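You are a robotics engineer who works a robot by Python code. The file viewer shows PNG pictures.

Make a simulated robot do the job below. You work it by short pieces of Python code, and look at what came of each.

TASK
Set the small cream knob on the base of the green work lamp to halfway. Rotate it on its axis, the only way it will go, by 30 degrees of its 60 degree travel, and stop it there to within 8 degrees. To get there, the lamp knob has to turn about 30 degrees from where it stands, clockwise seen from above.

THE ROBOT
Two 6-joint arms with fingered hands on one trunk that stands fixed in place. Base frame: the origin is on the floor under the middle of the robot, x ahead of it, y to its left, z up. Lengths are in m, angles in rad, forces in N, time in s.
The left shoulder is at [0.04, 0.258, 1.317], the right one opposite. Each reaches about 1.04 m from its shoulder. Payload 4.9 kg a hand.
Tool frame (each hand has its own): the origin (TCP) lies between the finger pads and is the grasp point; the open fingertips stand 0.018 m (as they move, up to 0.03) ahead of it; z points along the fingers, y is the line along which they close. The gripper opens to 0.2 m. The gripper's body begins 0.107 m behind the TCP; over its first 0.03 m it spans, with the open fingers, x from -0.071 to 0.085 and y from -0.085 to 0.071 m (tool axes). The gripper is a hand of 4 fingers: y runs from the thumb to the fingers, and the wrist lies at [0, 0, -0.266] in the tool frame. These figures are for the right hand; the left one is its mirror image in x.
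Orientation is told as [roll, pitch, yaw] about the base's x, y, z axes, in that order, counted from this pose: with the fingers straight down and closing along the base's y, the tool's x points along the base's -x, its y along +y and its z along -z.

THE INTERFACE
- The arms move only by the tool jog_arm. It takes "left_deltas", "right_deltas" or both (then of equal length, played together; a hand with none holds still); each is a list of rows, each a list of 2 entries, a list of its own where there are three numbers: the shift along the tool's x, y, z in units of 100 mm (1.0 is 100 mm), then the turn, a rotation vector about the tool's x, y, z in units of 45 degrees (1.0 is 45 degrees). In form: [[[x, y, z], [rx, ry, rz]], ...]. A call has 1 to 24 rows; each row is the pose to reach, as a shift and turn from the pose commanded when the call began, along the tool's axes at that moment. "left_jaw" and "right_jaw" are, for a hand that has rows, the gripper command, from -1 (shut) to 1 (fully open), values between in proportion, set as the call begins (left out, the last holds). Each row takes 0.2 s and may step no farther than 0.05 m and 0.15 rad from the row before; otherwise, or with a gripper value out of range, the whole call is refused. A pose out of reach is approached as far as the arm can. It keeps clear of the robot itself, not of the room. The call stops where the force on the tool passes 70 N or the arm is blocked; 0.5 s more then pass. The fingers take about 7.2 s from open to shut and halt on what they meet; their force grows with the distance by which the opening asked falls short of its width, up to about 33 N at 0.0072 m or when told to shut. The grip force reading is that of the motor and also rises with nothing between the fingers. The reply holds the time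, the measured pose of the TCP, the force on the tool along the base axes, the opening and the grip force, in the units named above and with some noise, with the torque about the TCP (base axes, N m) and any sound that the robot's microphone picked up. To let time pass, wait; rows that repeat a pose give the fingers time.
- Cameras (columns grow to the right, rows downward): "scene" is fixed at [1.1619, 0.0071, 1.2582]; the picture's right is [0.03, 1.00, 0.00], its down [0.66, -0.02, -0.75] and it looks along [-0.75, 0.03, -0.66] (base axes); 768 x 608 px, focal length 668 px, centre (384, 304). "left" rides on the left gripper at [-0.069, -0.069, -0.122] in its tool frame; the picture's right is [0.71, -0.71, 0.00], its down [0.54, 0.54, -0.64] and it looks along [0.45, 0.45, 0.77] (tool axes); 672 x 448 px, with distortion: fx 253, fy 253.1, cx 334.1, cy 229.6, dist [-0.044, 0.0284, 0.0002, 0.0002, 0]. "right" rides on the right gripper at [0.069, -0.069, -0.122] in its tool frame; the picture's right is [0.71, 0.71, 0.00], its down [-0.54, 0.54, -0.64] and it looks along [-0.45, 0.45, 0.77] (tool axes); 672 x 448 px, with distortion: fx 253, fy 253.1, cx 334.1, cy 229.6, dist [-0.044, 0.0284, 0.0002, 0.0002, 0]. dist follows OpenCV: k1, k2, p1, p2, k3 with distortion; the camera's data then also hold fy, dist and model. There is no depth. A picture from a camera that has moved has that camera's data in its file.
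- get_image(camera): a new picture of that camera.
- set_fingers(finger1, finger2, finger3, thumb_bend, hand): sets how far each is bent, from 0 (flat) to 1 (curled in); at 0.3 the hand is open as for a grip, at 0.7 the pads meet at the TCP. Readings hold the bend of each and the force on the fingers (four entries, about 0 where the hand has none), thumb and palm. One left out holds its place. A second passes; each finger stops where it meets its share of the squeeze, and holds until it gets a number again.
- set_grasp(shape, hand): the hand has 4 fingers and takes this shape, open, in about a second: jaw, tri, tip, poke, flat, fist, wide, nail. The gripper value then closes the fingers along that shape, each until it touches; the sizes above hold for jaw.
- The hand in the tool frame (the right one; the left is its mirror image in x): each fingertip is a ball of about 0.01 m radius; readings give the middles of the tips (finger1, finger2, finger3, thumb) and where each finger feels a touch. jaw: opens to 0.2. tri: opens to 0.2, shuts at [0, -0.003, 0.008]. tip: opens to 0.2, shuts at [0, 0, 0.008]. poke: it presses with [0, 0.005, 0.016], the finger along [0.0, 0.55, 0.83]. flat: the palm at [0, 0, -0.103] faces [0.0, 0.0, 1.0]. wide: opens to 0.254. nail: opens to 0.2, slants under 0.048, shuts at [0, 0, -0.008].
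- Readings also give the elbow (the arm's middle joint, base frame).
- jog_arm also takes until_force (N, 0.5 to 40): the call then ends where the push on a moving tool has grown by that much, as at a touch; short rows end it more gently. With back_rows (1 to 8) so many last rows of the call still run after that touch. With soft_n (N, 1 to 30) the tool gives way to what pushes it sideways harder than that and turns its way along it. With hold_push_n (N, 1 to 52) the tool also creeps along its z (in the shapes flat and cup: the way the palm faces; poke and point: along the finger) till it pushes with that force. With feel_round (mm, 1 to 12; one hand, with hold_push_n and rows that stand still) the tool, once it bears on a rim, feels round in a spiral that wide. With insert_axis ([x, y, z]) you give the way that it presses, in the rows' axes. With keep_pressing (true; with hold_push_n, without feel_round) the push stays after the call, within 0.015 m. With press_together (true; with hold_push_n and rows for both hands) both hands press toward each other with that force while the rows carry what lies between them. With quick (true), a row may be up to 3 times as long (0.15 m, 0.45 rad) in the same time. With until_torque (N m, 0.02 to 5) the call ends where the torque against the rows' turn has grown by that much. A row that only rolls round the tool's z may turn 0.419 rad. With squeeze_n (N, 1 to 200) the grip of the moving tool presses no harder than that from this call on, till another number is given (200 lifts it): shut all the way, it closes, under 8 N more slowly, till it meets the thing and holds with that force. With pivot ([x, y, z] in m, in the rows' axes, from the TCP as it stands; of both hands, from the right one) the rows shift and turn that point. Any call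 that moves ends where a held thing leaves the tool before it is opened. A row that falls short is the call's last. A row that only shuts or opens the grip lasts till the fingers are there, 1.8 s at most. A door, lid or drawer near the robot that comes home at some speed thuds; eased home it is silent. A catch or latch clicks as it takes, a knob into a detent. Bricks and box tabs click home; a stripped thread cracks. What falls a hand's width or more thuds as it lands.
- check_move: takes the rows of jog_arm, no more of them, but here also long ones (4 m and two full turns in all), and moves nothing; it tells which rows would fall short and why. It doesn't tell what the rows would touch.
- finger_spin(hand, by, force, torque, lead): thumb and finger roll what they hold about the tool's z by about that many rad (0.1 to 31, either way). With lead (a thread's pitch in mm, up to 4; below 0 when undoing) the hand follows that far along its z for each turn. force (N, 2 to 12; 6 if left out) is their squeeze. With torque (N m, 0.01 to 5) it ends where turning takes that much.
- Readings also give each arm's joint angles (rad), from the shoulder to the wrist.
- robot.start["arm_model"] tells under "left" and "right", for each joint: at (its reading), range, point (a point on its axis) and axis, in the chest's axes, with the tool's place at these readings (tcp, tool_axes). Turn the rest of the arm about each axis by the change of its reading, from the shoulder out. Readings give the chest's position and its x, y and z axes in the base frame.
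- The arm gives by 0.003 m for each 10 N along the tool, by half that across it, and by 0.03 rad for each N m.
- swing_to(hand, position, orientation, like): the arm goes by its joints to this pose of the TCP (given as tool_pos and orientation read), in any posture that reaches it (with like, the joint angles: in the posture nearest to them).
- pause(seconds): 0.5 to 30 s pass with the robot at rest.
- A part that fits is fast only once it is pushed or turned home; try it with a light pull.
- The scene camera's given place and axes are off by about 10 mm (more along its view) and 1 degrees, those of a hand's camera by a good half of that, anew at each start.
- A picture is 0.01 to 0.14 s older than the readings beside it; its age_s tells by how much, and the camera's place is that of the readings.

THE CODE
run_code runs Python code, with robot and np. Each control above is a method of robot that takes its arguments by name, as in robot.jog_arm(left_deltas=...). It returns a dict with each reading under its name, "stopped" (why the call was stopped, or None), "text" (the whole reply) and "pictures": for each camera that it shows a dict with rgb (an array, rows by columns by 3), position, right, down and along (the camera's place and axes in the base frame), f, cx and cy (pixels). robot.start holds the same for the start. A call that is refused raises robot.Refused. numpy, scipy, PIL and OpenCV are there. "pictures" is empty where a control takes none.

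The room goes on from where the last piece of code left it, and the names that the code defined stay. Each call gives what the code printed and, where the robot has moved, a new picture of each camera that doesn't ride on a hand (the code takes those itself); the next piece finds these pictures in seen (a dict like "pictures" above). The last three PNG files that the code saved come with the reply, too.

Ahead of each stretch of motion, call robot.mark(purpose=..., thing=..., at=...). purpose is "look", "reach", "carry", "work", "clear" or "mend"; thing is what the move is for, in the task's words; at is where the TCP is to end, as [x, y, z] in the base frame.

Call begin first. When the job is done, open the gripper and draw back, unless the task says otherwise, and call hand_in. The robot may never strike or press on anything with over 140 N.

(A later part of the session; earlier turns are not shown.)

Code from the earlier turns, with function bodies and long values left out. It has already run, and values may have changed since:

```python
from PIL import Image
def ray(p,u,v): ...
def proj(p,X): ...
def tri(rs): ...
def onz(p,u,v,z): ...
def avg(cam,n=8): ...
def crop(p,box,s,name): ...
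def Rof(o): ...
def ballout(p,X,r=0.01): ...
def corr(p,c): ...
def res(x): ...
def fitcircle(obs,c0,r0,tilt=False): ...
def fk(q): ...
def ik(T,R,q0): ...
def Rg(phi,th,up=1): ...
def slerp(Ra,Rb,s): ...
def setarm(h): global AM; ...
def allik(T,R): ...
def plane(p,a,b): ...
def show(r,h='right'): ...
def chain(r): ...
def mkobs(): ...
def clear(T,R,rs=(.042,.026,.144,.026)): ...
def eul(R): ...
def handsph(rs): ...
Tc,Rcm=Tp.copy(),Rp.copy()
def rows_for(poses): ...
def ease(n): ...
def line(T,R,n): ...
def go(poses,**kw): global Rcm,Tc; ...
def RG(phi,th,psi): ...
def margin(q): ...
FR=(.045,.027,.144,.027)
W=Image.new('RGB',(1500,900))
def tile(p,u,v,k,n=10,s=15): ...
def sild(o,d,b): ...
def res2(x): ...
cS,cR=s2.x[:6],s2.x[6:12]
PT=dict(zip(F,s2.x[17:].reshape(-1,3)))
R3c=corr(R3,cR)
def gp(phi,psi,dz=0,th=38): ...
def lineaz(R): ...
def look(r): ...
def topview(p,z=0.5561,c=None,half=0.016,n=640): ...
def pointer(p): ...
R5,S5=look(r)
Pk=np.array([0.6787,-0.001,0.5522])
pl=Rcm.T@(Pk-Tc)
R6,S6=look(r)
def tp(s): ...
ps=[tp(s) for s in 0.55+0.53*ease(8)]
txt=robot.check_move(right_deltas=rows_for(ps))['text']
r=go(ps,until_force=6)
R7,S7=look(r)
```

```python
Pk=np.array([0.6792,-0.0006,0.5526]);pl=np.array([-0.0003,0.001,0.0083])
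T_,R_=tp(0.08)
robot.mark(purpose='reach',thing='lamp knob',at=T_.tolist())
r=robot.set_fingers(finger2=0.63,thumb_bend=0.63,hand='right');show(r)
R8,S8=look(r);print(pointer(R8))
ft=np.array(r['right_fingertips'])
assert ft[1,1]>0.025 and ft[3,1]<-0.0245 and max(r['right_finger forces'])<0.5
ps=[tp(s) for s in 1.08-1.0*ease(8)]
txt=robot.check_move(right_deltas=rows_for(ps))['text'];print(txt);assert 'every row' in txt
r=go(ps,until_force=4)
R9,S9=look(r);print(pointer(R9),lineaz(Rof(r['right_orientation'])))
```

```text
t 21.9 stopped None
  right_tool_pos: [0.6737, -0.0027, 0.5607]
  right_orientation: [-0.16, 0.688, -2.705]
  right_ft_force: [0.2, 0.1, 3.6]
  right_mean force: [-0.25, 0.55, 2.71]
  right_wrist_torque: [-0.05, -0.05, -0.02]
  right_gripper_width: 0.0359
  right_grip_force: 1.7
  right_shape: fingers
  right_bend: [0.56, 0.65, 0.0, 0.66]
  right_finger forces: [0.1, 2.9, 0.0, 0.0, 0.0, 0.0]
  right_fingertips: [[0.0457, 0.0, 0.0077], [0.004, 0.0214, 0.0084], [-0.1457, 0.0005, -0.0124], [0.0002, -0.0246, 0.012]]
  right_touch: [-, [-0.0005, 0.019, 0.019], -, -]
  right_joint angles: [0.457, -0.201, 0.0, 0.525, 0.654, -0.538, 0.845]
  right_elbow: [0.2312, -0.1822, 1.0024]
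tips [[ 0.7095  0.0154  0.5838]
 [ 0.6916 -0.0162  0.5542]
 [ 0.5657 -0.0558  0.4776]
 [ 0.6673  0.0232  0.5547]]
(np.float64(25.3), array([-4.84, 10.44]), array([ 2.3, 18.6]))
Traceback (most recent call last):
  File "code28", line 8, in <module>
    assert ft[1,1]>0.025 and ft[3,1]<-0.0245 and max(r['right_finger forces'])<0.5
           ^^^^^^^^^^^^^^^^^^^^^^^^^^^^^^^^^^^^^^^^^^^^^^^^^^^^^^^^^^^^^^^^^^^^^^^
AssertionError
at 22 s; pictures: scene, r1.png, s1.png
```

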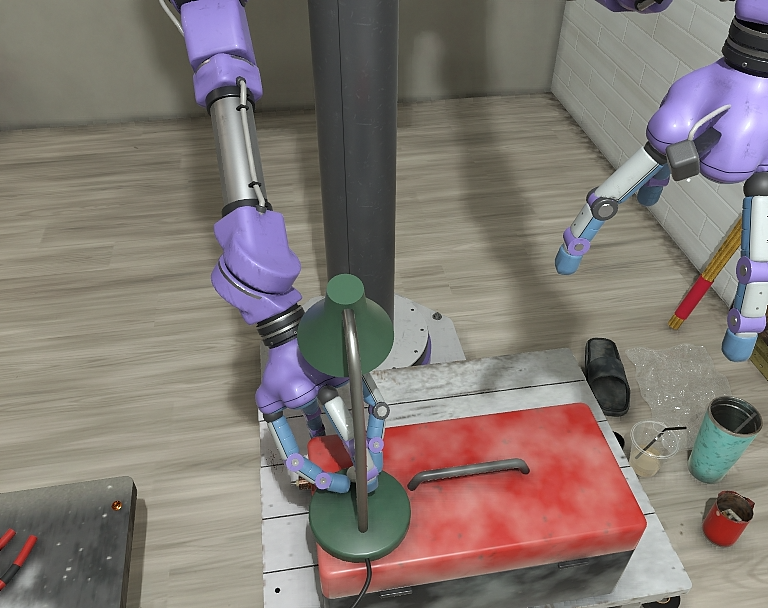

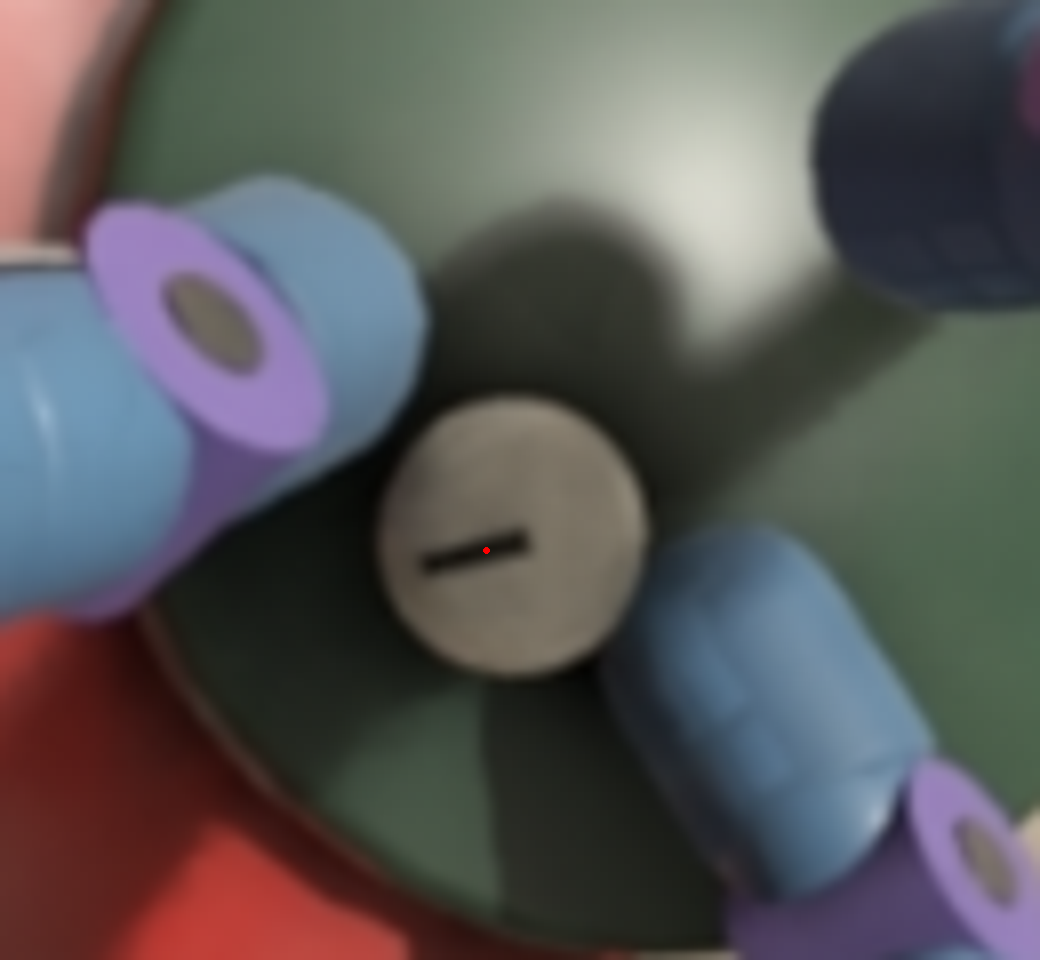

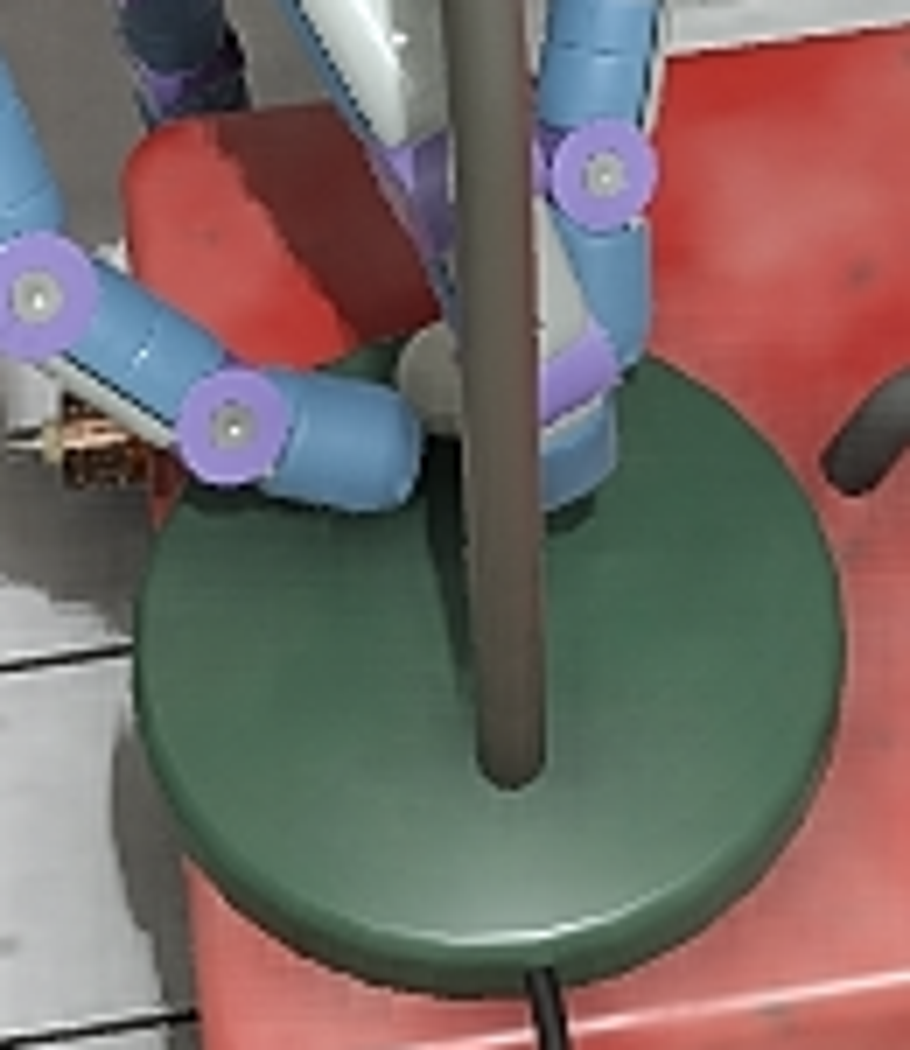

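```python
def pointer(p,c=np.array([0.6792,-0.0006])):
    from scipy import ndimage as ni
    im=topview(p,n=320,c=c);g=np.log(im.astype(float).mean(2)+10)
    bh=ni.grey_closing(g,footprint=np.hypot(*np.mgrid[-22:23,-22:23])<=22)-g
    yy,xx=np.mgrid[:320,:320];rr=np.hypot(xx-160,yy-160);bh[rr>115]=0;inner=bh*(rr<75)
    lab,n=ni.label(bh>0.4*inner.max());m=lab==lab.ravel()[inner.argmax()]
    P=np.c_[xx[m]-160,160-yy[m]].astype(float);c=P.mean(0);w,v=np.linalg.eigh(np.cov(P.T));d=v[:,1]*np.sign(v[:,1]@c)
    return round(np.degrees(np.arctan2(d[1],d[0]))%360,1),(c*0.1-4.9*d).round(2),np.sqrt(w).round(1)
print(pointer(R8))
Pk=np.array([0.6792,-0.0006,0.5532])
def tp2(s):
    R=RG(-132-8.5*s,38,-15+12*s);return Pk+[0,0,.001*s]-R@pl,R
T_,R_=tp2(0)
ss=[0,0.02,0.08,0.22,0.42,0.62,0.8,0.93,1];up=[.003,.004,.004,.004,.003,.002,.001,.0003,0]
ps=[(Tc+(T_-Tc)*s+[0,0,u],slerp(Rcm,R_,s)) for s,u in zip(ss,up)]
print([clear(*p,FR)['box'] for p in ps],[clear(*p,FR)['shade'] for p in ps])
txt=robot.check_move(right_deltas=rows_for(ps))['text'];print(txt);assert 'every row' in txt
robot.mark(purpose='reach',thing='lamp knob',at=T_.tolist())
r=go(ps,until_force=6)
R9,S9=look(r);print(pointer(R9),lineaz(Rof(r['right_orientation'])))
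```

```text
(np.float64(168.6), array([0.79, 0.69]), array([ 4.5, 24.2]))
[(0.015, 'f3'), (0.015, 'f3'), (0.013, 'f3'), (0.007, 'f3'), (0.003, 'f3'), (0.012, 'f3'), (0.016, 'f4'), (0.015, 'f4'), (0.014, 'f4')] [(0.011, 'cam'), (0.011, 'cam'), (0.013, 'cam'), (0.017, 'cam'), (0.024, 'cam'), (0.027, 'palm'), (0.026, 'wrist'), (0.025, 'wrist'), (0.025, 'wrist')]
every row is in reach
right fingertips at the last pose, as now bent (base frame): [[0.692, 0.033, 0.58], [0.698, -0.008, 0.559], [0.623, -0.117, 0.483], [0.659, 0.013, 0.547]]
t 24.3 stopped None
  right_tool_pos: [0.6746, -0.0043, 0.5597]
  right_orientation: [0.199, 0.637, -1.973]
  right_ft_force: [-0.5, -0.7, -0.6]
  right_wrist_torque: [0.02, -0.04, 0.0]
  right_gripper_width: 0.0381
  right_grip_force: 0.1
  right_shape: fingers
  right_bend: [0.56, 0.63, 0.0, 0.63]
  right_finger forces: [0.0, 0.1, 0.0, 0.1, 0.0, 0.1]
  right_fingertips: [[0.0457, 0.0, 0.0077], [-0.0005, 0.0264, 0.0079], [-0.1457, 0.0005, -0.0124], [-0.0002, -0.0277, 0.0085]]
  right_joint angles: [0.586, -0.175, 0.0, 0.34, 0.791, -0.611, 0.197]
  right_elbow: [0.2699, -0.1918, 1.0282]
  right joints allow a turn about the tool's z of: [2.967, -3.142]
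tips [[ 0.6921  0.033   0.5808]
 [ 0.7003 -0.014   0.5574]
 [ 0.6241 -0.118   0.4829]
 [ 0.6543  0.0131  0.5485]]
(np.float64(168.0), array([-0.54,  0.35]), array([ 3.9, 26.5])) -29.884527040906683
at 24 s; pictures: scene, r1.png, s1.png
```

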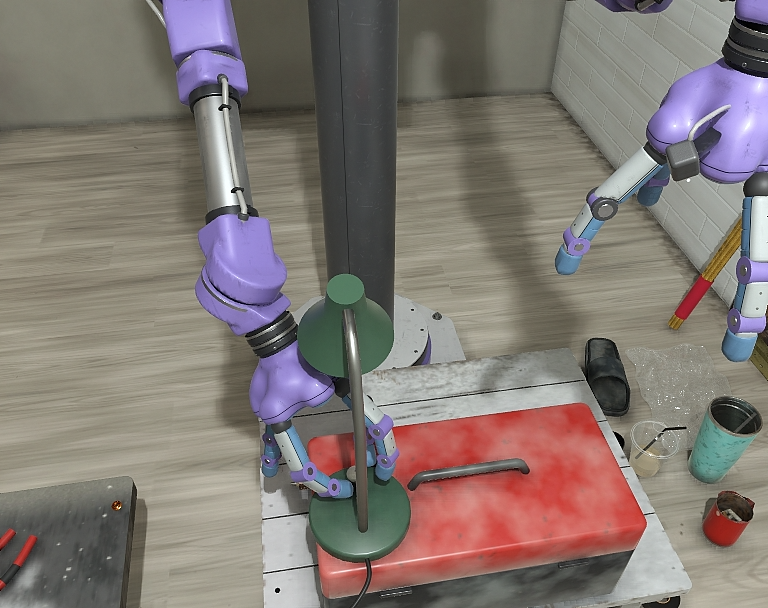

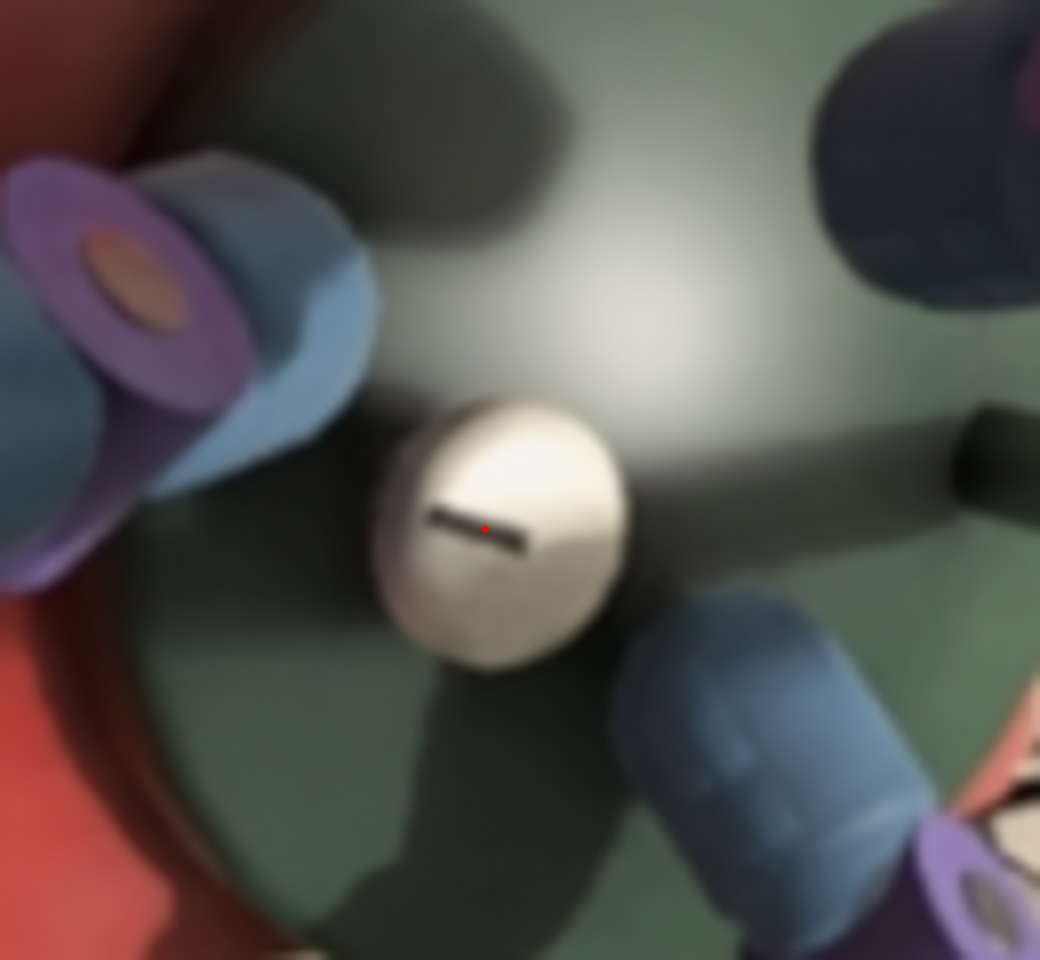

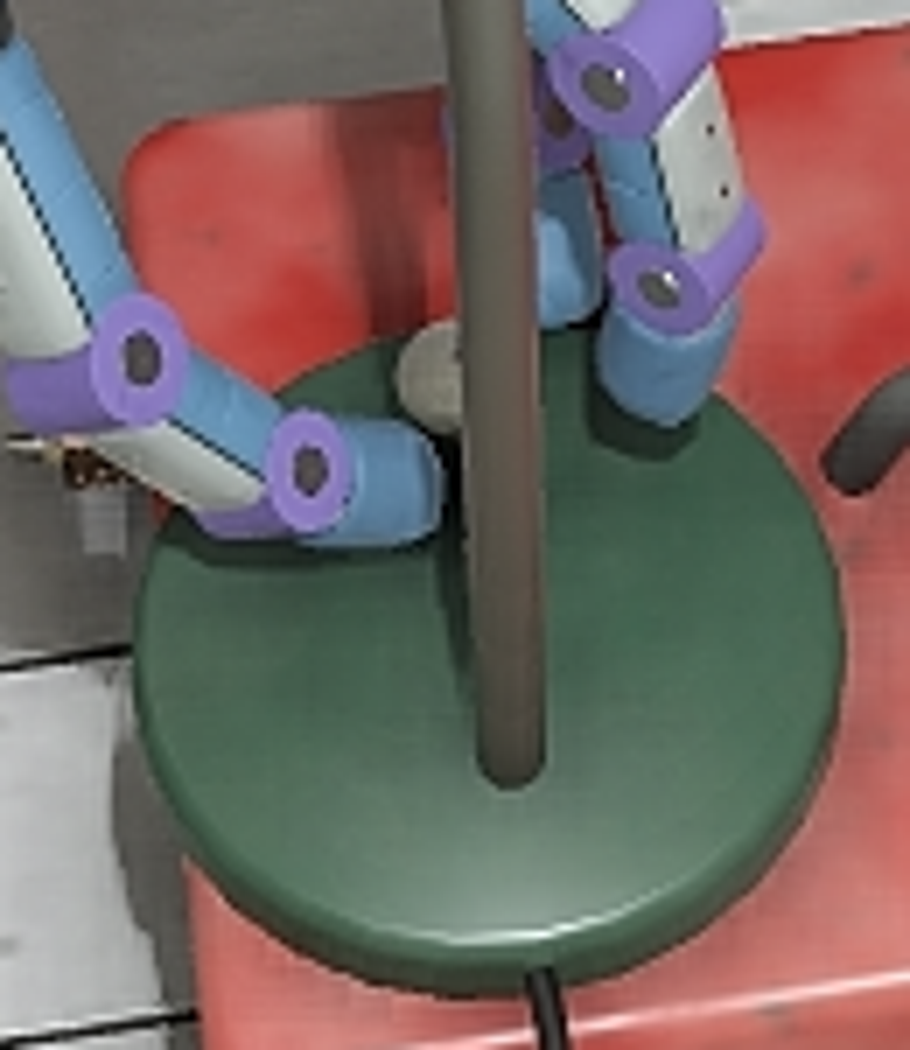

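```python
robot.mark(purpose='work',thing='lamp knob',at=tp2(0.8)[0].tolist())
ps=[tp2(0)]*2+[tp2(s) for s in 0.76*ease(8)]
txt=robot.check_move(right_deltas=rows_for(ps))['text'];print(txt);assert 'every row' in txt
r=robot.set_fingers(finger2=0.7,thumb_bend=0.69,hand='right');show(r)
r=go(ps,until_force=6)
R10,S10=look(r);print(pointer(R10),lineaz(Rof(r['right_orientation'])))
```

```text
every row is in reach
right fingertips at the last pose, as now bent (base frame): [[0.702, 0.027, 0.582], [0.698, -0.018, 0.556], [0.593, -0.095, 0.481], [0.658, 0.02, 0.553]]
t 25.5 stopped None
  right_tool_pos: [0.6743, -0.0043, 0.5596]
  right_orientation: [0.196, 0.636, -1.974]
  right_ft_force: [-1.7, 1.0, 0.0]
  right_mean force: [-0.3, 0.21, 0.07]
  right_wrist_torque: [0.04, 0.02, 0.05]
  right_gripper_width: 0.0338
  right_grip_force: 1.0
  right_shape: fingers
  right_bend: [0.56, 0.65, 0.0, 0.67]
  right_finger forces: [0.0, 0.0, 0.0, 0.0, 1.5, 0.0]
  right_fingertips: [[0.0457, 0.0, 0.0077], [0.0, 0.0211, 0.0084], [-0.1457, 0.0005, -0.0124], [-0.0005, -0.0186, 0.0089]]
  right_touch: [-, -, -, [0.0011, -0.0109, 0.0068]]
  right_joint angles: [0.586, -0.175, 0.0, 0.34, 0.792, -0.613, 0.197]
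  right_elbow: [0.2699, -0.1918, 1.0282]
t 28.1 stopped None
  right_tool_pos: [0.6755, -0.0027, 0.5607]
  right_orientation: [0.083, 0.659, -2.28]
  right_ft_force: [-2.1, -0.9, 1.5]
  right_wrist_torque: [0.01, -0.03, -0.04]
  right_gripper_width: 0.0328
  right_grip_force: 3.4
  right_shape: fingers
  right_bend: [0.56, 0.65, 0.0, 0.69]
  right_finger forces: [0.0, 3.2, 0.1, 0.1, 3.3, 0.0]
  right_fingertips: [[0.0457, 0.0, 0.0077], [-0.0006, 0.0215, 0.0097], [-0.1457, 0.0005, -0.0124], [0.0005, -0.0164, 0.0098]]
  right_touch: [-, [-0.0005, 0.0144, 0.0122], -, [-0.0002, -0.0083, 0.0103]]
  right_joint angles: [0.489, -0.201, 0.0, 0.503, 0.613, -0.593, 0.588]
  right_elbow: [0.2393, -0.1835, 1.0107]
  right joints allow a turn about the tool's z of: [2.443, -3.491]
tips [[ 0.7026  0.0279  0.5826]
 [ 0.6952 -0.0139  0.5541]
 [ 0.5951 -0.0955  0.4813]
 [ 0.6684  0.0129  0.5522]]
(np.float64(164.2), array([ 0.54, -0.42]), array([ 4.2, 26. ])) -43.55051131760671
at 28 s; pictures: scene, r1.png, s1.png
```

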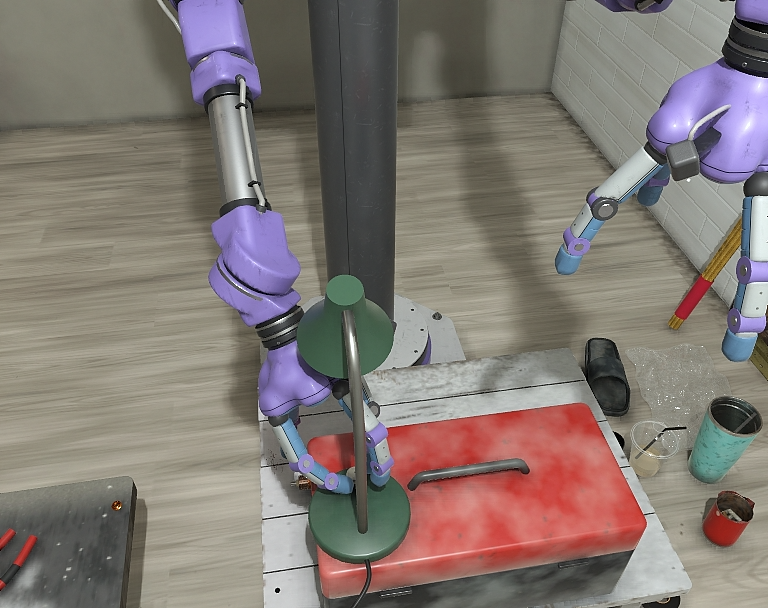

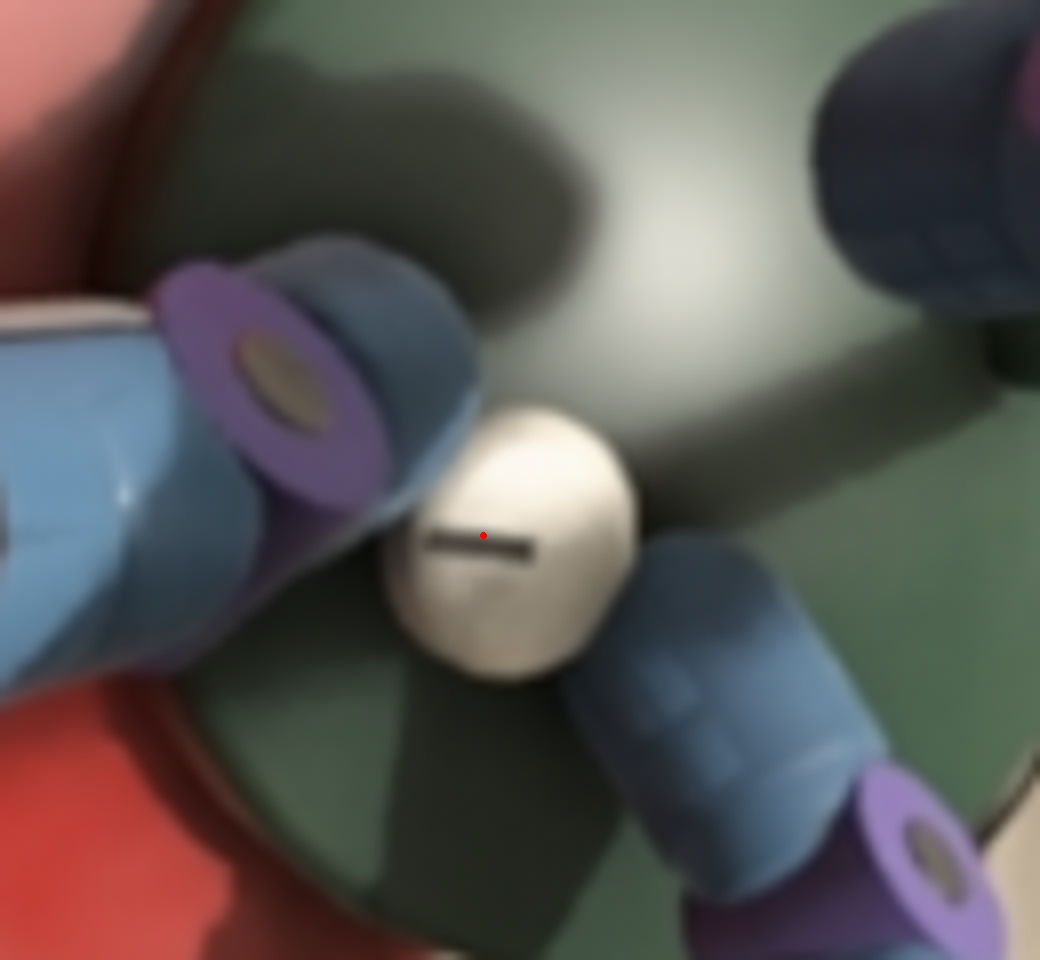

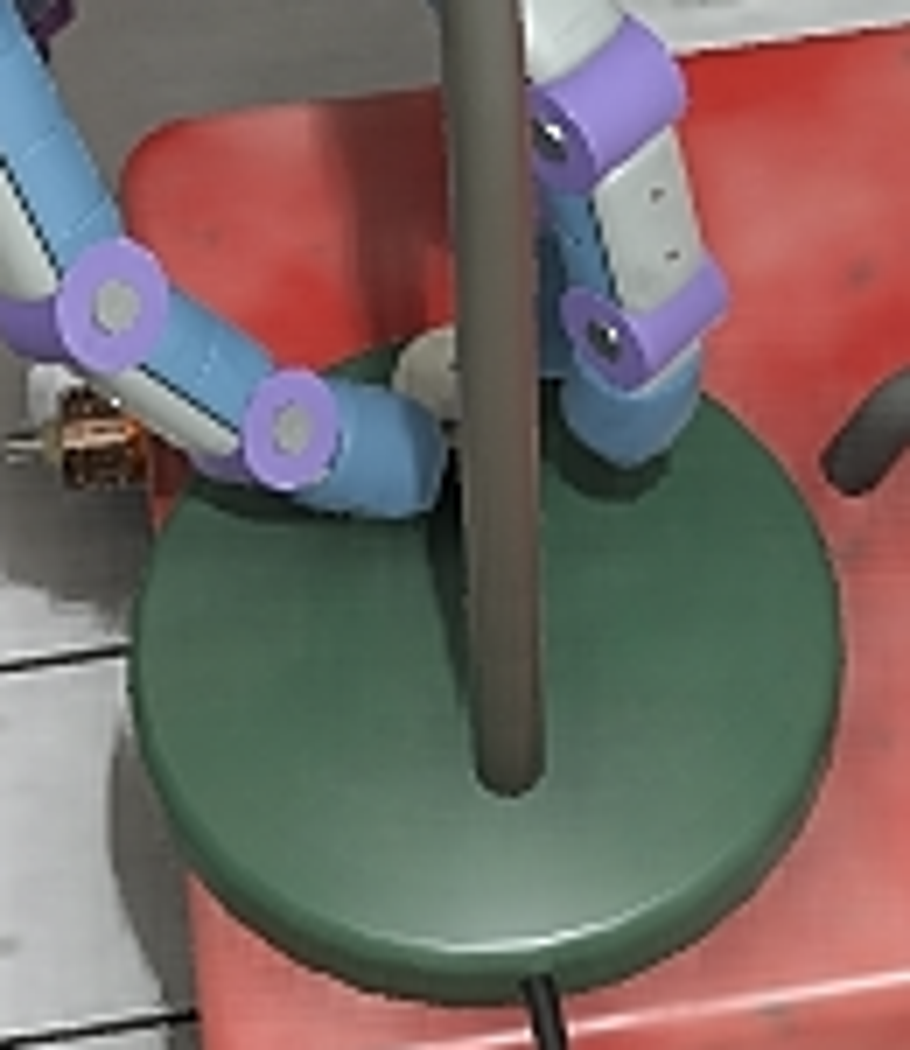

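```python
def tp3(s):
    R=RG(-138.46-2*min(s,1.2),38+max(0,s-0.7)*2,-5.88+11*s);return Pk+[0,0,.00076+.0023*s]-R@pl,R
ps=[tp3(s) for s in ease(7)]
print([clear(*p,FR)['box'] for p in ps],clear(*ps[-1],FR))
txt=robot.check_move(right_deltas=rows_for(ps))['text'];print(txt);assert 'every row' in txt
r=go(ps,until_force=6)
R11,S11=look(r);print(pointer(R11),lineaz(Rof(r['right_orientation'])))
```

```text
[(0.009, 'f3'), (0.006, 'f3'), (0.005, 'f3'), (0.005, 'f3'), (0.007, 'f3'), (0.009, 'f3'), (0.01, 'f3')] {'shade': (0.016, 'cam'), 'stem': (0.015, 'f1'), 'box': (0.01, 'f3'), 'latch': (0.054, 'f3')}
every row is in reach
right fingertips at the last pose, as now bent (base frame): [[0.708, 0.02, 0.585], [0.692, -0.016, 0.554], [0.573, -0.07, 0.482], [0.67, 0.014, 0.556]]
t 29.9 stopped None
  right_tool_pos: [0.6765, -0.0024, 0.5627]
  right_orientation: [-0.069, 0.669, -2.563]
  right_ft_force: [0.1, 1.1, -0.1]
  right_wrist_torque: [-0.01, -0.02, 0.05]
  right_gripper_width: 0.0321
  right_grip_force: 3.1
  right_shape: fingers
  right_bend: [0.56, 0.64, 0.0, 0.69]
  right_finger forces: [0.0, 3.2, 0.0, 0.0, 2.8, 0.0]
  right_fingertips: [[0.0457, 0.0, 0.0077], [0.0014, 0.0228, 0.0117], [-0.1457, 0.0005, -0.0124], [0.0006, -0.0132, 0.0096]]
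  right_touch: [-, [-0.0008, 0.0155, 0.0119], -, [-0.0019, -0.0066, 0.0122]]
  right_joint angles: [0.459, -0.208, 0.0, 0.548, 0.578, -0.581, 0.833]
  right_elbow: [0.2297, -0.1782, 1.0044]
  right joints allow a turn about the tool's z of: [2.094, -3.84]
tips [[ 0.7102  0.0203  0.585 ]
 [ 0.6963 -0.0157  0.5532]
 [ 0.5751 -0.0702  0.482 ]
 [ 0.6738  0.0124  0.5563]]
(np.float64(159.3), array([ 2.28, -1.39]), array([ 4.8, 25.6])) -54.394775061386454
at 30 s; pictures: scene, r1.png, s1.png
```

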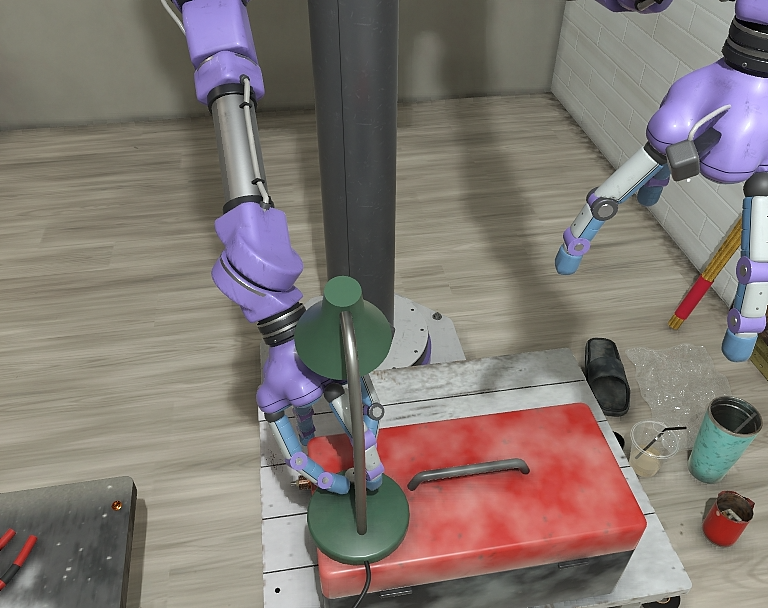

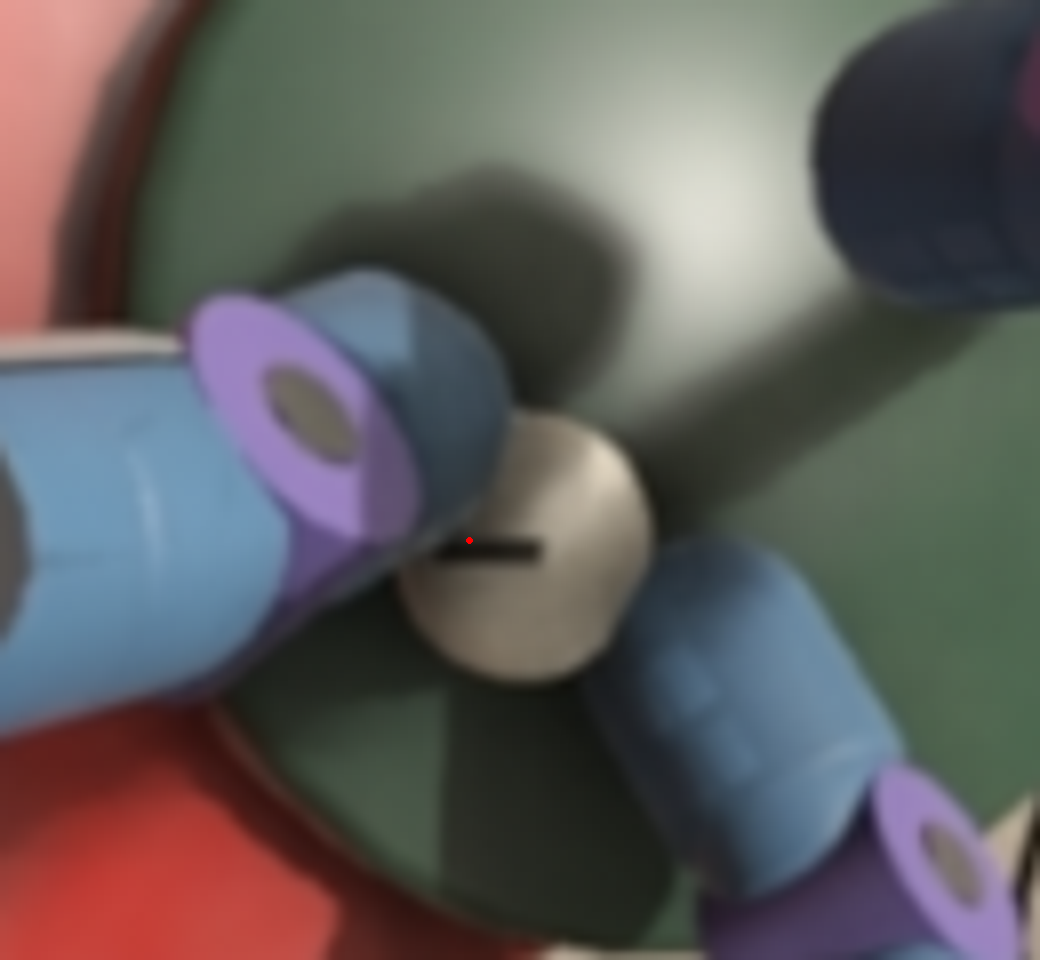

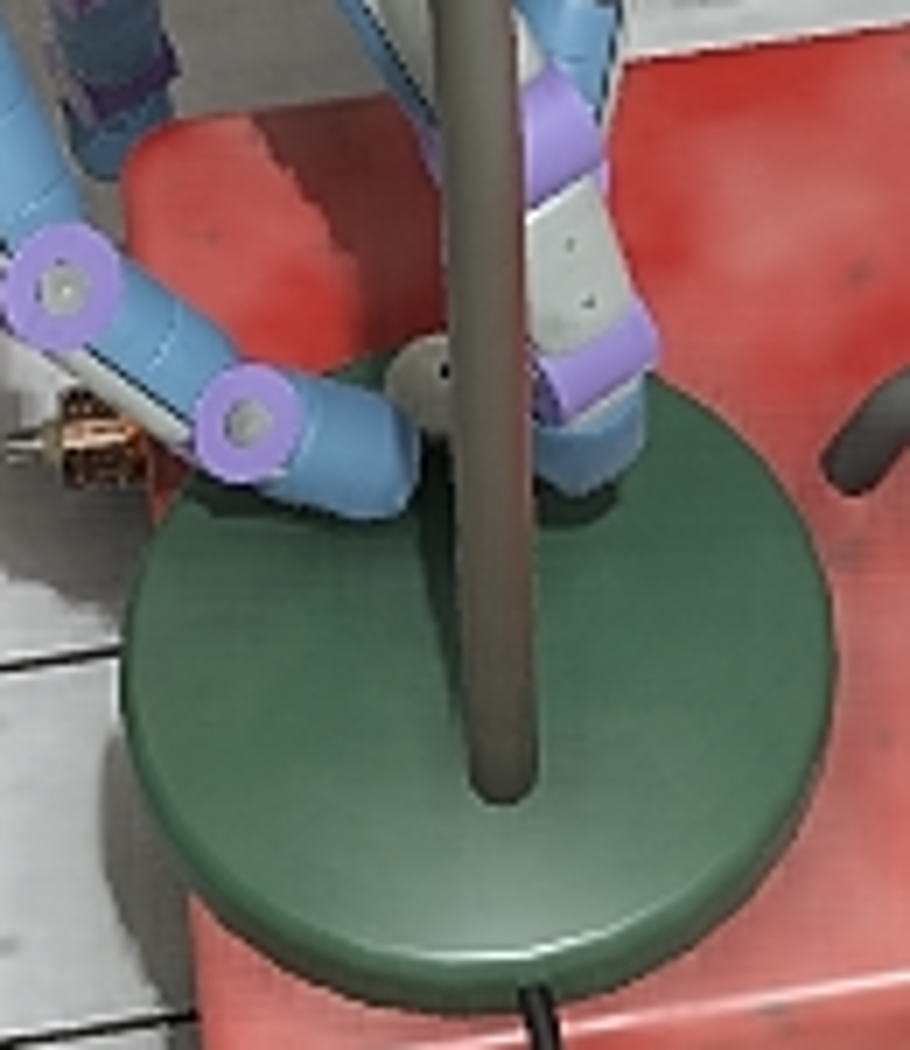

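```python
def tp4(s):
    R=RG(-140.46-0.5*s,38.6+0.8*s,5.12+4.5*s);return Pk+[0,0,.00306+.0006*s]-R@pl,R
ps=[tp4(s) for s in ease(3)]
print(clear(*ps[-1],FR))
txt=robot.check_move(right_deltas=rows_for(ps))['text'];print(txt);assert 'every row' in txt
r=go(ps,until_force=5)
robot.mark(purpose='clear',thing='lamp knob',at=[0.6,-0.15,0.61])
r=robot.set_fingers(finger2=0.6,thumb_bend=0.62,hand='right');show(r)
R12,S12=look(r);print(pointer(R12,np.array([0.6815,-0.002])),lineaz(Rof(r['right_orientation'])))
```

```text
{'shade': (0.011, 'cam'), 'stem': (0.012, 'f1'), 'box': (0.014, 'f3'), 'latch': (0.043, 'f3')}
every row is in reach
right fingertips at the last pose, as now bent (base frame): [[0.71, 0.016, 0.586], [0.693, -0.018, 0.553], [0.566, -0.059, 0.482], [0.672, 0.012, 0.558]]
t 30.7 stopped None
  right_tool_pos: [0.6743, -0.0036, 0.5631]
  right_orientation: [-0.116, 0.673, -2.644]
  right_ft_force: [1.4, 1.2, 0.7]
  right_wrist_torque: [-0.01, -0.04, 0.03]
  right_gripper_width: 0.032
  right_grip_force: 2.5
  right_shape: fingers
  right_bend: [0.56, 0.64, 0.0, 0.69]
  right_finger forces: [0.0, 3.0, 0.0, 0.0, 3.0, 0.0]
  right_fingertips: [[0.0457, 0.0, 0.0077], [0.0014, 0.0228, 0.0117], [-0.1457, 0.0005, -0.0124], [0.0001, -0.013, 0.007]]
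  right_touch: [-, [-0.0011, 0.0148, 0.0124], -, [-0.0026, -0.0063, 0.0112]]
  right_joint angles: [0.452, -0.206, 0.0, 0.557, 0.59, -0.574, 0.88]
  right_elbow: [0.2275, -0.1821, 1.0042]
  right joints allow a turn about the tool's z of: [2.094, 0.0]
t 32.0 stopped None
  right_tool_pos: [0.6744, -0.0037, 0.5633]
  right_orientation: [-0.116, 0.673, -2.644]
  right_ft_force: [-0.7, 0.5, 1.3]
  right_mean force: [-0.18, 0.02, 0.31]
  right_wrist_torque: [-0.05, -0.02, 0.03]
  right_gripper_width: 0.0342
  right_grip_force: 0.7
  right_shape: fingers
  right_bend: [0.56, 0.62, 0.0, 0.66]
  right_finger forces: [0.0, 0.8, 0.0, 0.0, 0.0, 0.0]
  right_fingertips: [[0.0457, 0.0, 0.0077], [0.0014, 0.0284, 0.0114], [-0.1457, 0.0005, -0.0124], [-0.001, -0.021, 0.0077]]
  right_touch: [-, [-0.004, 0.0274, 0.0221], -, -]
  right_joint angles: [0.452, -0.206, 0.0, 0.557, 0.59, -0.574, 0.881]
  right_elbow: [0.2275, -0.1821, 1.0042]
tips [[ 0.7096  0.0164  0.5858]
 [ 0.6962 -0.0225  0.5527]
 [ 0.5685 -0.0634  0.4821]
 [ 0.6662  0.0166  0.5586]]
(np.float64(156.3), array([ 0.75, -0.46]), array([ 4.7, 24.3])) -57.33577775634631
at 32 s; pictures: scene, r1.png, s1.png
```

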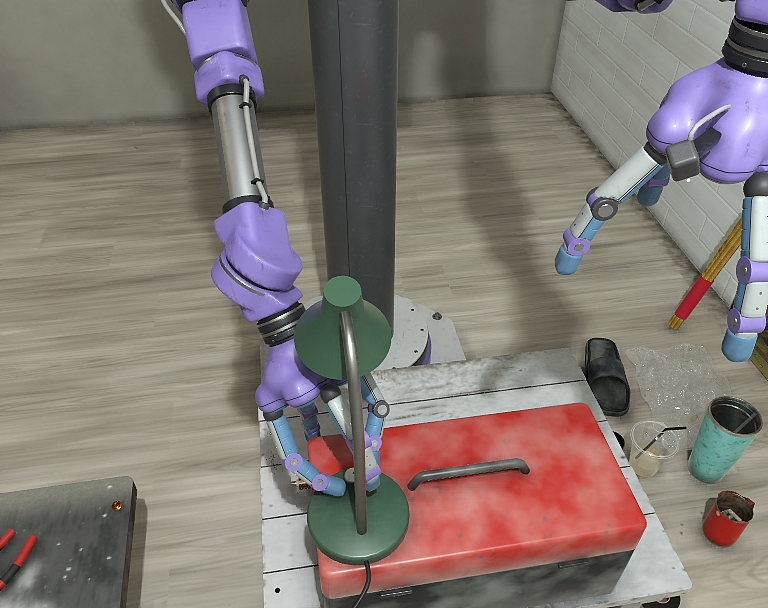

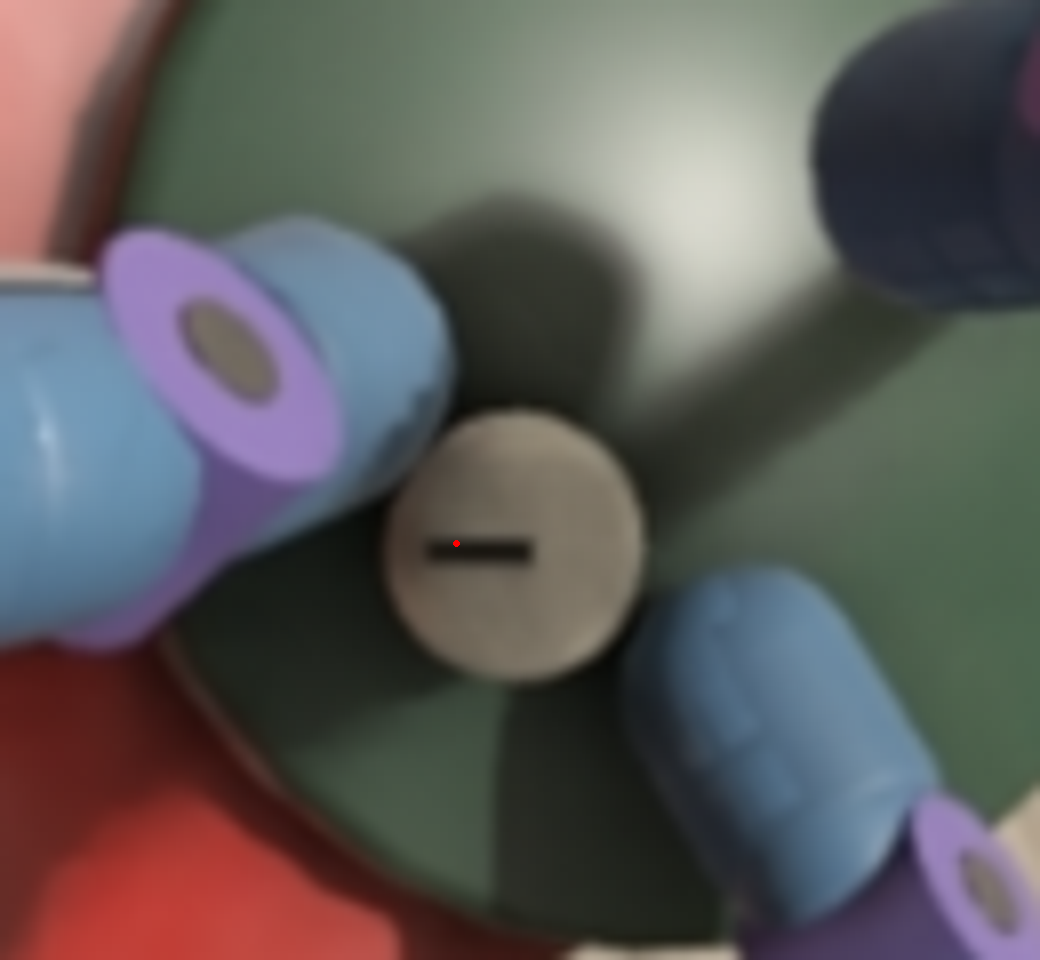

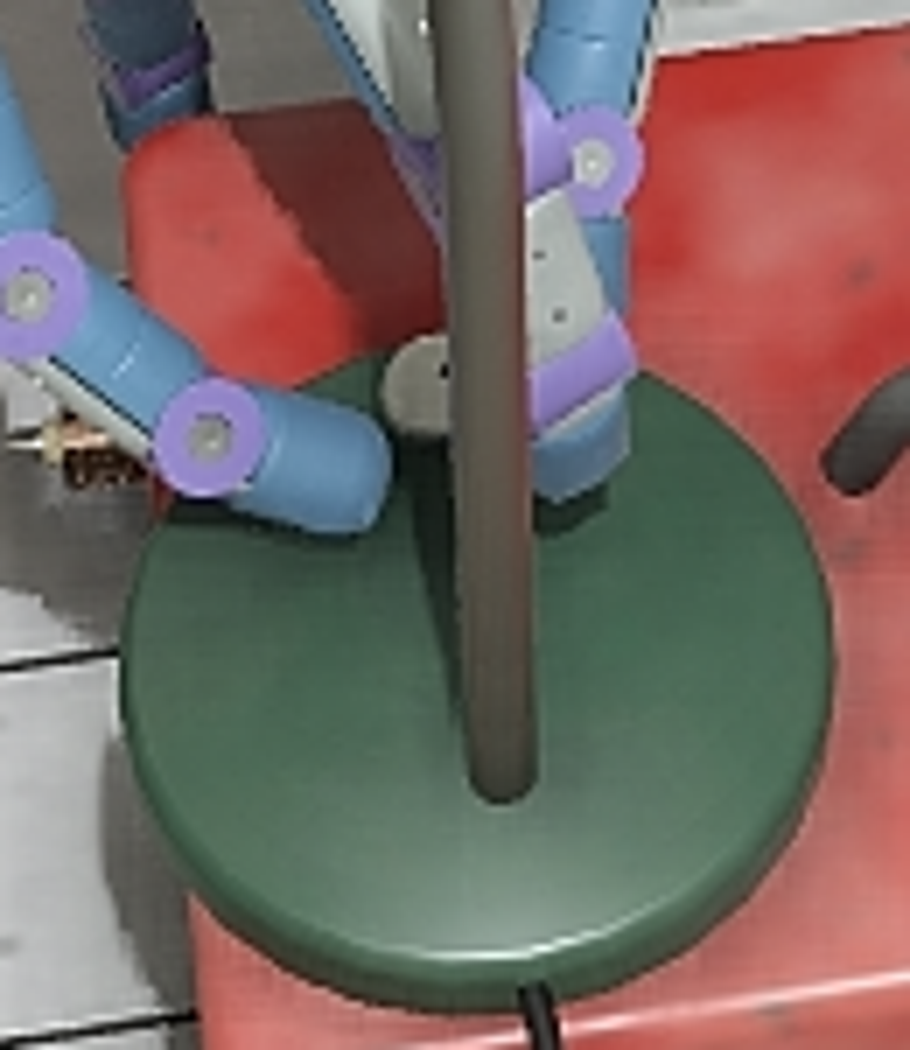

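```python
Kn=np.array([0.6822,-0.0024,0.552])
P0=Tc+Rcm@[0,0,.008];Re=RG(-128,39,-4)
def out(s):
    R=slerp(Rcm,Re,s);a=np.radians(-140+12*s)
    return P0+0.04*s*np.array([np.cos(a),np.sin(a),0])+[0,0,.002+.009*s]-.008*R[:,2],R
ps=[out(s) for s in ease(8)];q=np.array(r['right_joint angles']);ok=True
for T,R in ps:
    q,e=ik(T,R,q);c=clear(T,R,(.045,.034,.144,.029));tp_=T+np.array([[.0457,0,.008],[0,.033,.008],[0,-.027,.008]])@R.T
    dk=np.linalg.norm(tp_-Kn,axis=1)-0.021
    print(round(margin(q),3),c,dk);ok&=min(v[0] for v in c.values())>0.007 and dk.min()>0.003
txt=robot.check_move(right_deltas=rows_for(ps))['text'];print(txt)
assert ok and 'every row' in txt
r=go(ps,until_force=5)
R13=corr(avg('right',12),cR);print(pointer(R13,Kn[:2]))
W=Image.new('RGB',(1400,700))
W.paste(Image.fromarray(topview(R3c,c=PT['knob'],half=.03,n=700)),(0,0));W.paste(Image.fromarray(topview(R13,c=Kn,half=.03,n=700)),(700,0));W.save('cmp.png')
```

```text
-0.003 {'shade': (0.009, 'cam'), 'stem': (0.014, 'f1'), 'box': (0.014, 'f3'), 'latch': (0.046, 'f3')} [0.0277 0.0085 0.0116]
0.002 {'shade': (0.011, 'cam'), 'stem': (0.018, 'f1'), 'box': (0.015, 'f3'), 'latch': (0.055, 'f3')} [0.0258 0.01   0.0121]
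0.009 {'shade': (0.014, 'cam'), 'stem': (0.023, 'f1'), 'box': (0.016, 'f3'), 'latch': (0.068, 'f3')} [0.0238 0.0128 0.0141]
0.02 {'shade': (0.018, 'cam'), 'stem': (0.03, 'f1'), 'box': (0.023, 'f3'), 'latch': (0.082, 'f3')} [0.0225 0.0167 0.0179]
0.032 {'shade': (0.022, 'cam'), 'stem': (0.037, 'f1'), 'box': (0.029, 'f2'), 'latch': (0.083, 'f4')} [0.0224 0.0213 0.0228]
0.044 {'shade': (0.024, 'cam'), 'stem': (0.042, 'f1'), 'box': (0.031, 'f4'), 'latch': (0.081, 'f4')} [0.0232 0.0256 0.0278]
0.053 {'shade': (0.025, 'palm'), 'stem': (0.046, 'f1'), 'box': (0.032, 'f4'), 'latch': (0.08, 'f4')} [0.0244 0.0287 0.0317]
0.056 {'shade': (0.026, 'palm'), 'stem': (0.048, 'f1'), 'box': (0.032, 'f4'), 'latch': (0.079, 'f4')} [0.0249 0.03   0.0332]
right hand would fall short: row 1, 2 (row 1: the arm would meet the robot's body; short by 0.003 m and 0.017 rad; another posture of the arm reaches the last pose)
right fingertips at the last pose, as now bent (base frame): [[0.673, -0.001, 0.597], [0.68, -0.045, 0.569], [0.587, -0.139, 0.494], [0.637, -0.02, 0.568]]
Traceback (most recent call last):
  File "code33", line 13, in <module>
    assert ok and 'every row' in txt
           ^^^^^^^^^^^^^^^^^^^^^^^^^
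AssertionError
at 32 s; pictures: scene
```

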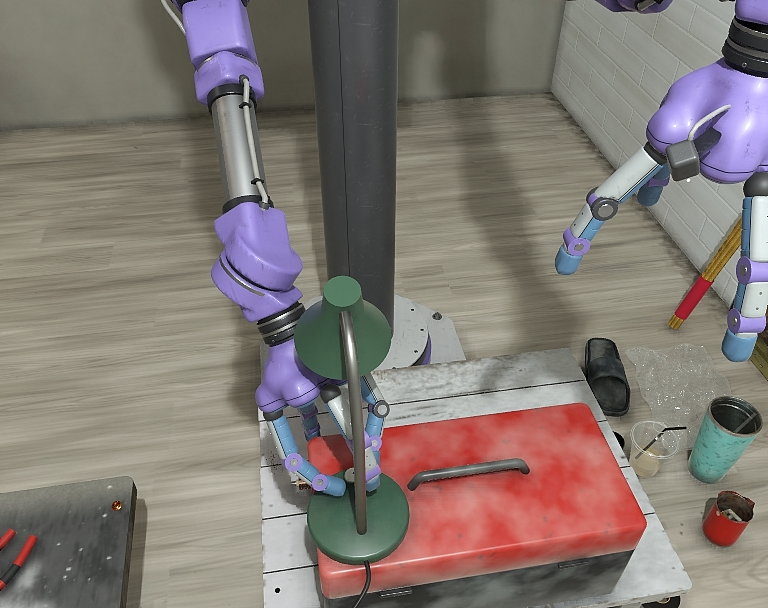

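```python
def out(s):
    R=slerp(Rcm,Re,min(1,0.13+0.87*s**0.8));a=np.radians(-140+12*s)
    return P0+0.04*s*np.array([np.cos(a),np.sin(a),0])+[0,0,.0015+.0095*s]-.008*R[:,2],R
ps=[out(s) for s in ease(8)];q=np.array(r['right_joint angles']);ok=True
for T,R in ps:
    q,e=ik(T,R,q);c=clear(T,R,(.045,.034,.144,.029));tp_=T+np.array([[.0457,0,.008],[0,.033,.008],[0,-.027,.008]])@R.T
    dk=np.linalg.norm(tp_-Kn,axis=1)-0.021
    print(round(margin(q),3),c,dk);ok&=min(v[0] for v in c.values())>0.007 and dk.min()>0.003
txt=robot.check_move(right_deltas=rows_for(ps))['text'];print(txt)
assert ok and 'every row' in txt
r=go(ps,until_force=5)
R13=corr(avg('right',12),cR);print(pointer(R13,Kn[:2]))
W=Image.new('RGB',(1400,700))
W.paste(Image.fromarray(topview(R3c,c=PT['knob'],half=.03,n=700)),(0,0));W.paste(Image.fromarray(topview(R13,c=Kn,half=.03,n=700)),(700,0));W.save('cmp.png')
```

```text
0.01 {'shade': (0.013, 'cam'), 'stem': (0.016, 'f1'), 'box': (0.01, 'f3'), 'latch': (0.054, 'f3')} [0.0276 0.0084 0.0115]
0.015 {'shade': (0.015, 'cam'), 'stem': (0.02, 'f1'), 'box': (0.01, 'f3'), 'latch': (0.064, 'f3')} [0.0258 0.0096 0.0123]
0.022 {'shade': (0.018, 'cam'), 'stem': (0.026, 'f1'), 'box': (0.015, 'f3'), 'latch': (0.075, 'f3')} [0.0237 0.0121 0.0145]
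0.03 {'shade': (0.021, 'cam'), 'stem': (0.032, 'f1'), 'box': (0.024, 'f3'), 'latch': (0.084, 'f4')} [0.0224 0.0159 0.0184]
0.039 {'shade': (0.023, 'palm'), 'stem': (0.038, 'f1'), 'box': (0.03, 'f2'), 'latch': (0.082, 'f4')} [0.0223 0.0206 0.0233]
0.047 {'shade': (0.024, 'palm'), 'stem': (0.043, 'f1'), 'box': (0.031, 'f4'), 'latch': (0.08, 'f4')} [0.0232 0.0252 0.0281]
0.054 {'shade': (0.025, 'palm'), 'stem': (0.047, 'f1'), 'box': (0.031, 'f4'), 'latch': (0.08, 'f4')} [0.0244 0.0286 0.0317]
0.056 {'shade': (0.026, 'palm'), 'stem': (0.048, 'f1'), 'box': (0.032, 'f4'), 'latch': (0.079, 'f4')} [0.0249 0.03   0.0332]
every row is in reach
right fingertips at the last pose, as now bent (base frame): [[0.673, -0.001, 0.597], [0.68, -0.045, 0.569], [0.587, -0.139, 0.494], [0.637, -0.02, 0.568]]
t 34.4 stopped None
  right_tool_pos: [0.6498, -0.036, 0.5754]
  right_orientation: [0.072, 0.669, -2.116]
  right_ft_force: [-0.1, -0.6, -0.6]
  right_wrist_torque: [0.01, -0.01, 0.01]
  right_gripper_width: 0.039
  right_grip_force: 0.0
  right_shape: fingers
  right_bend: [0.56, 0.58, 0.0, 0.62]
  right_finger forces: [0.0, 0.0, 0.0, 0.1, 0.0, 0.1]
  right_fingertips: [[0.0457, 0.0, 0.0077], [-0.0004, 0.0376, 0.0109], [-0.1457, 0.0005, -0.0124], [0.0002, -0.0296, 0.0079]]
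  right_joint angles: [0.384, -0.133, 0.0, 0.726, 0.81, -0.871, 0.463]
  right_elbow: [0.2107, -0.2115, 0.9869]
  right joints allow a turn about the tool's z of: [2.443, -3.491]
(np.float64(157.0), array([ 0.31, -1.1 ]), array([ 5., 26.]))
at 34 s; pictures: scene, cmp.png
```

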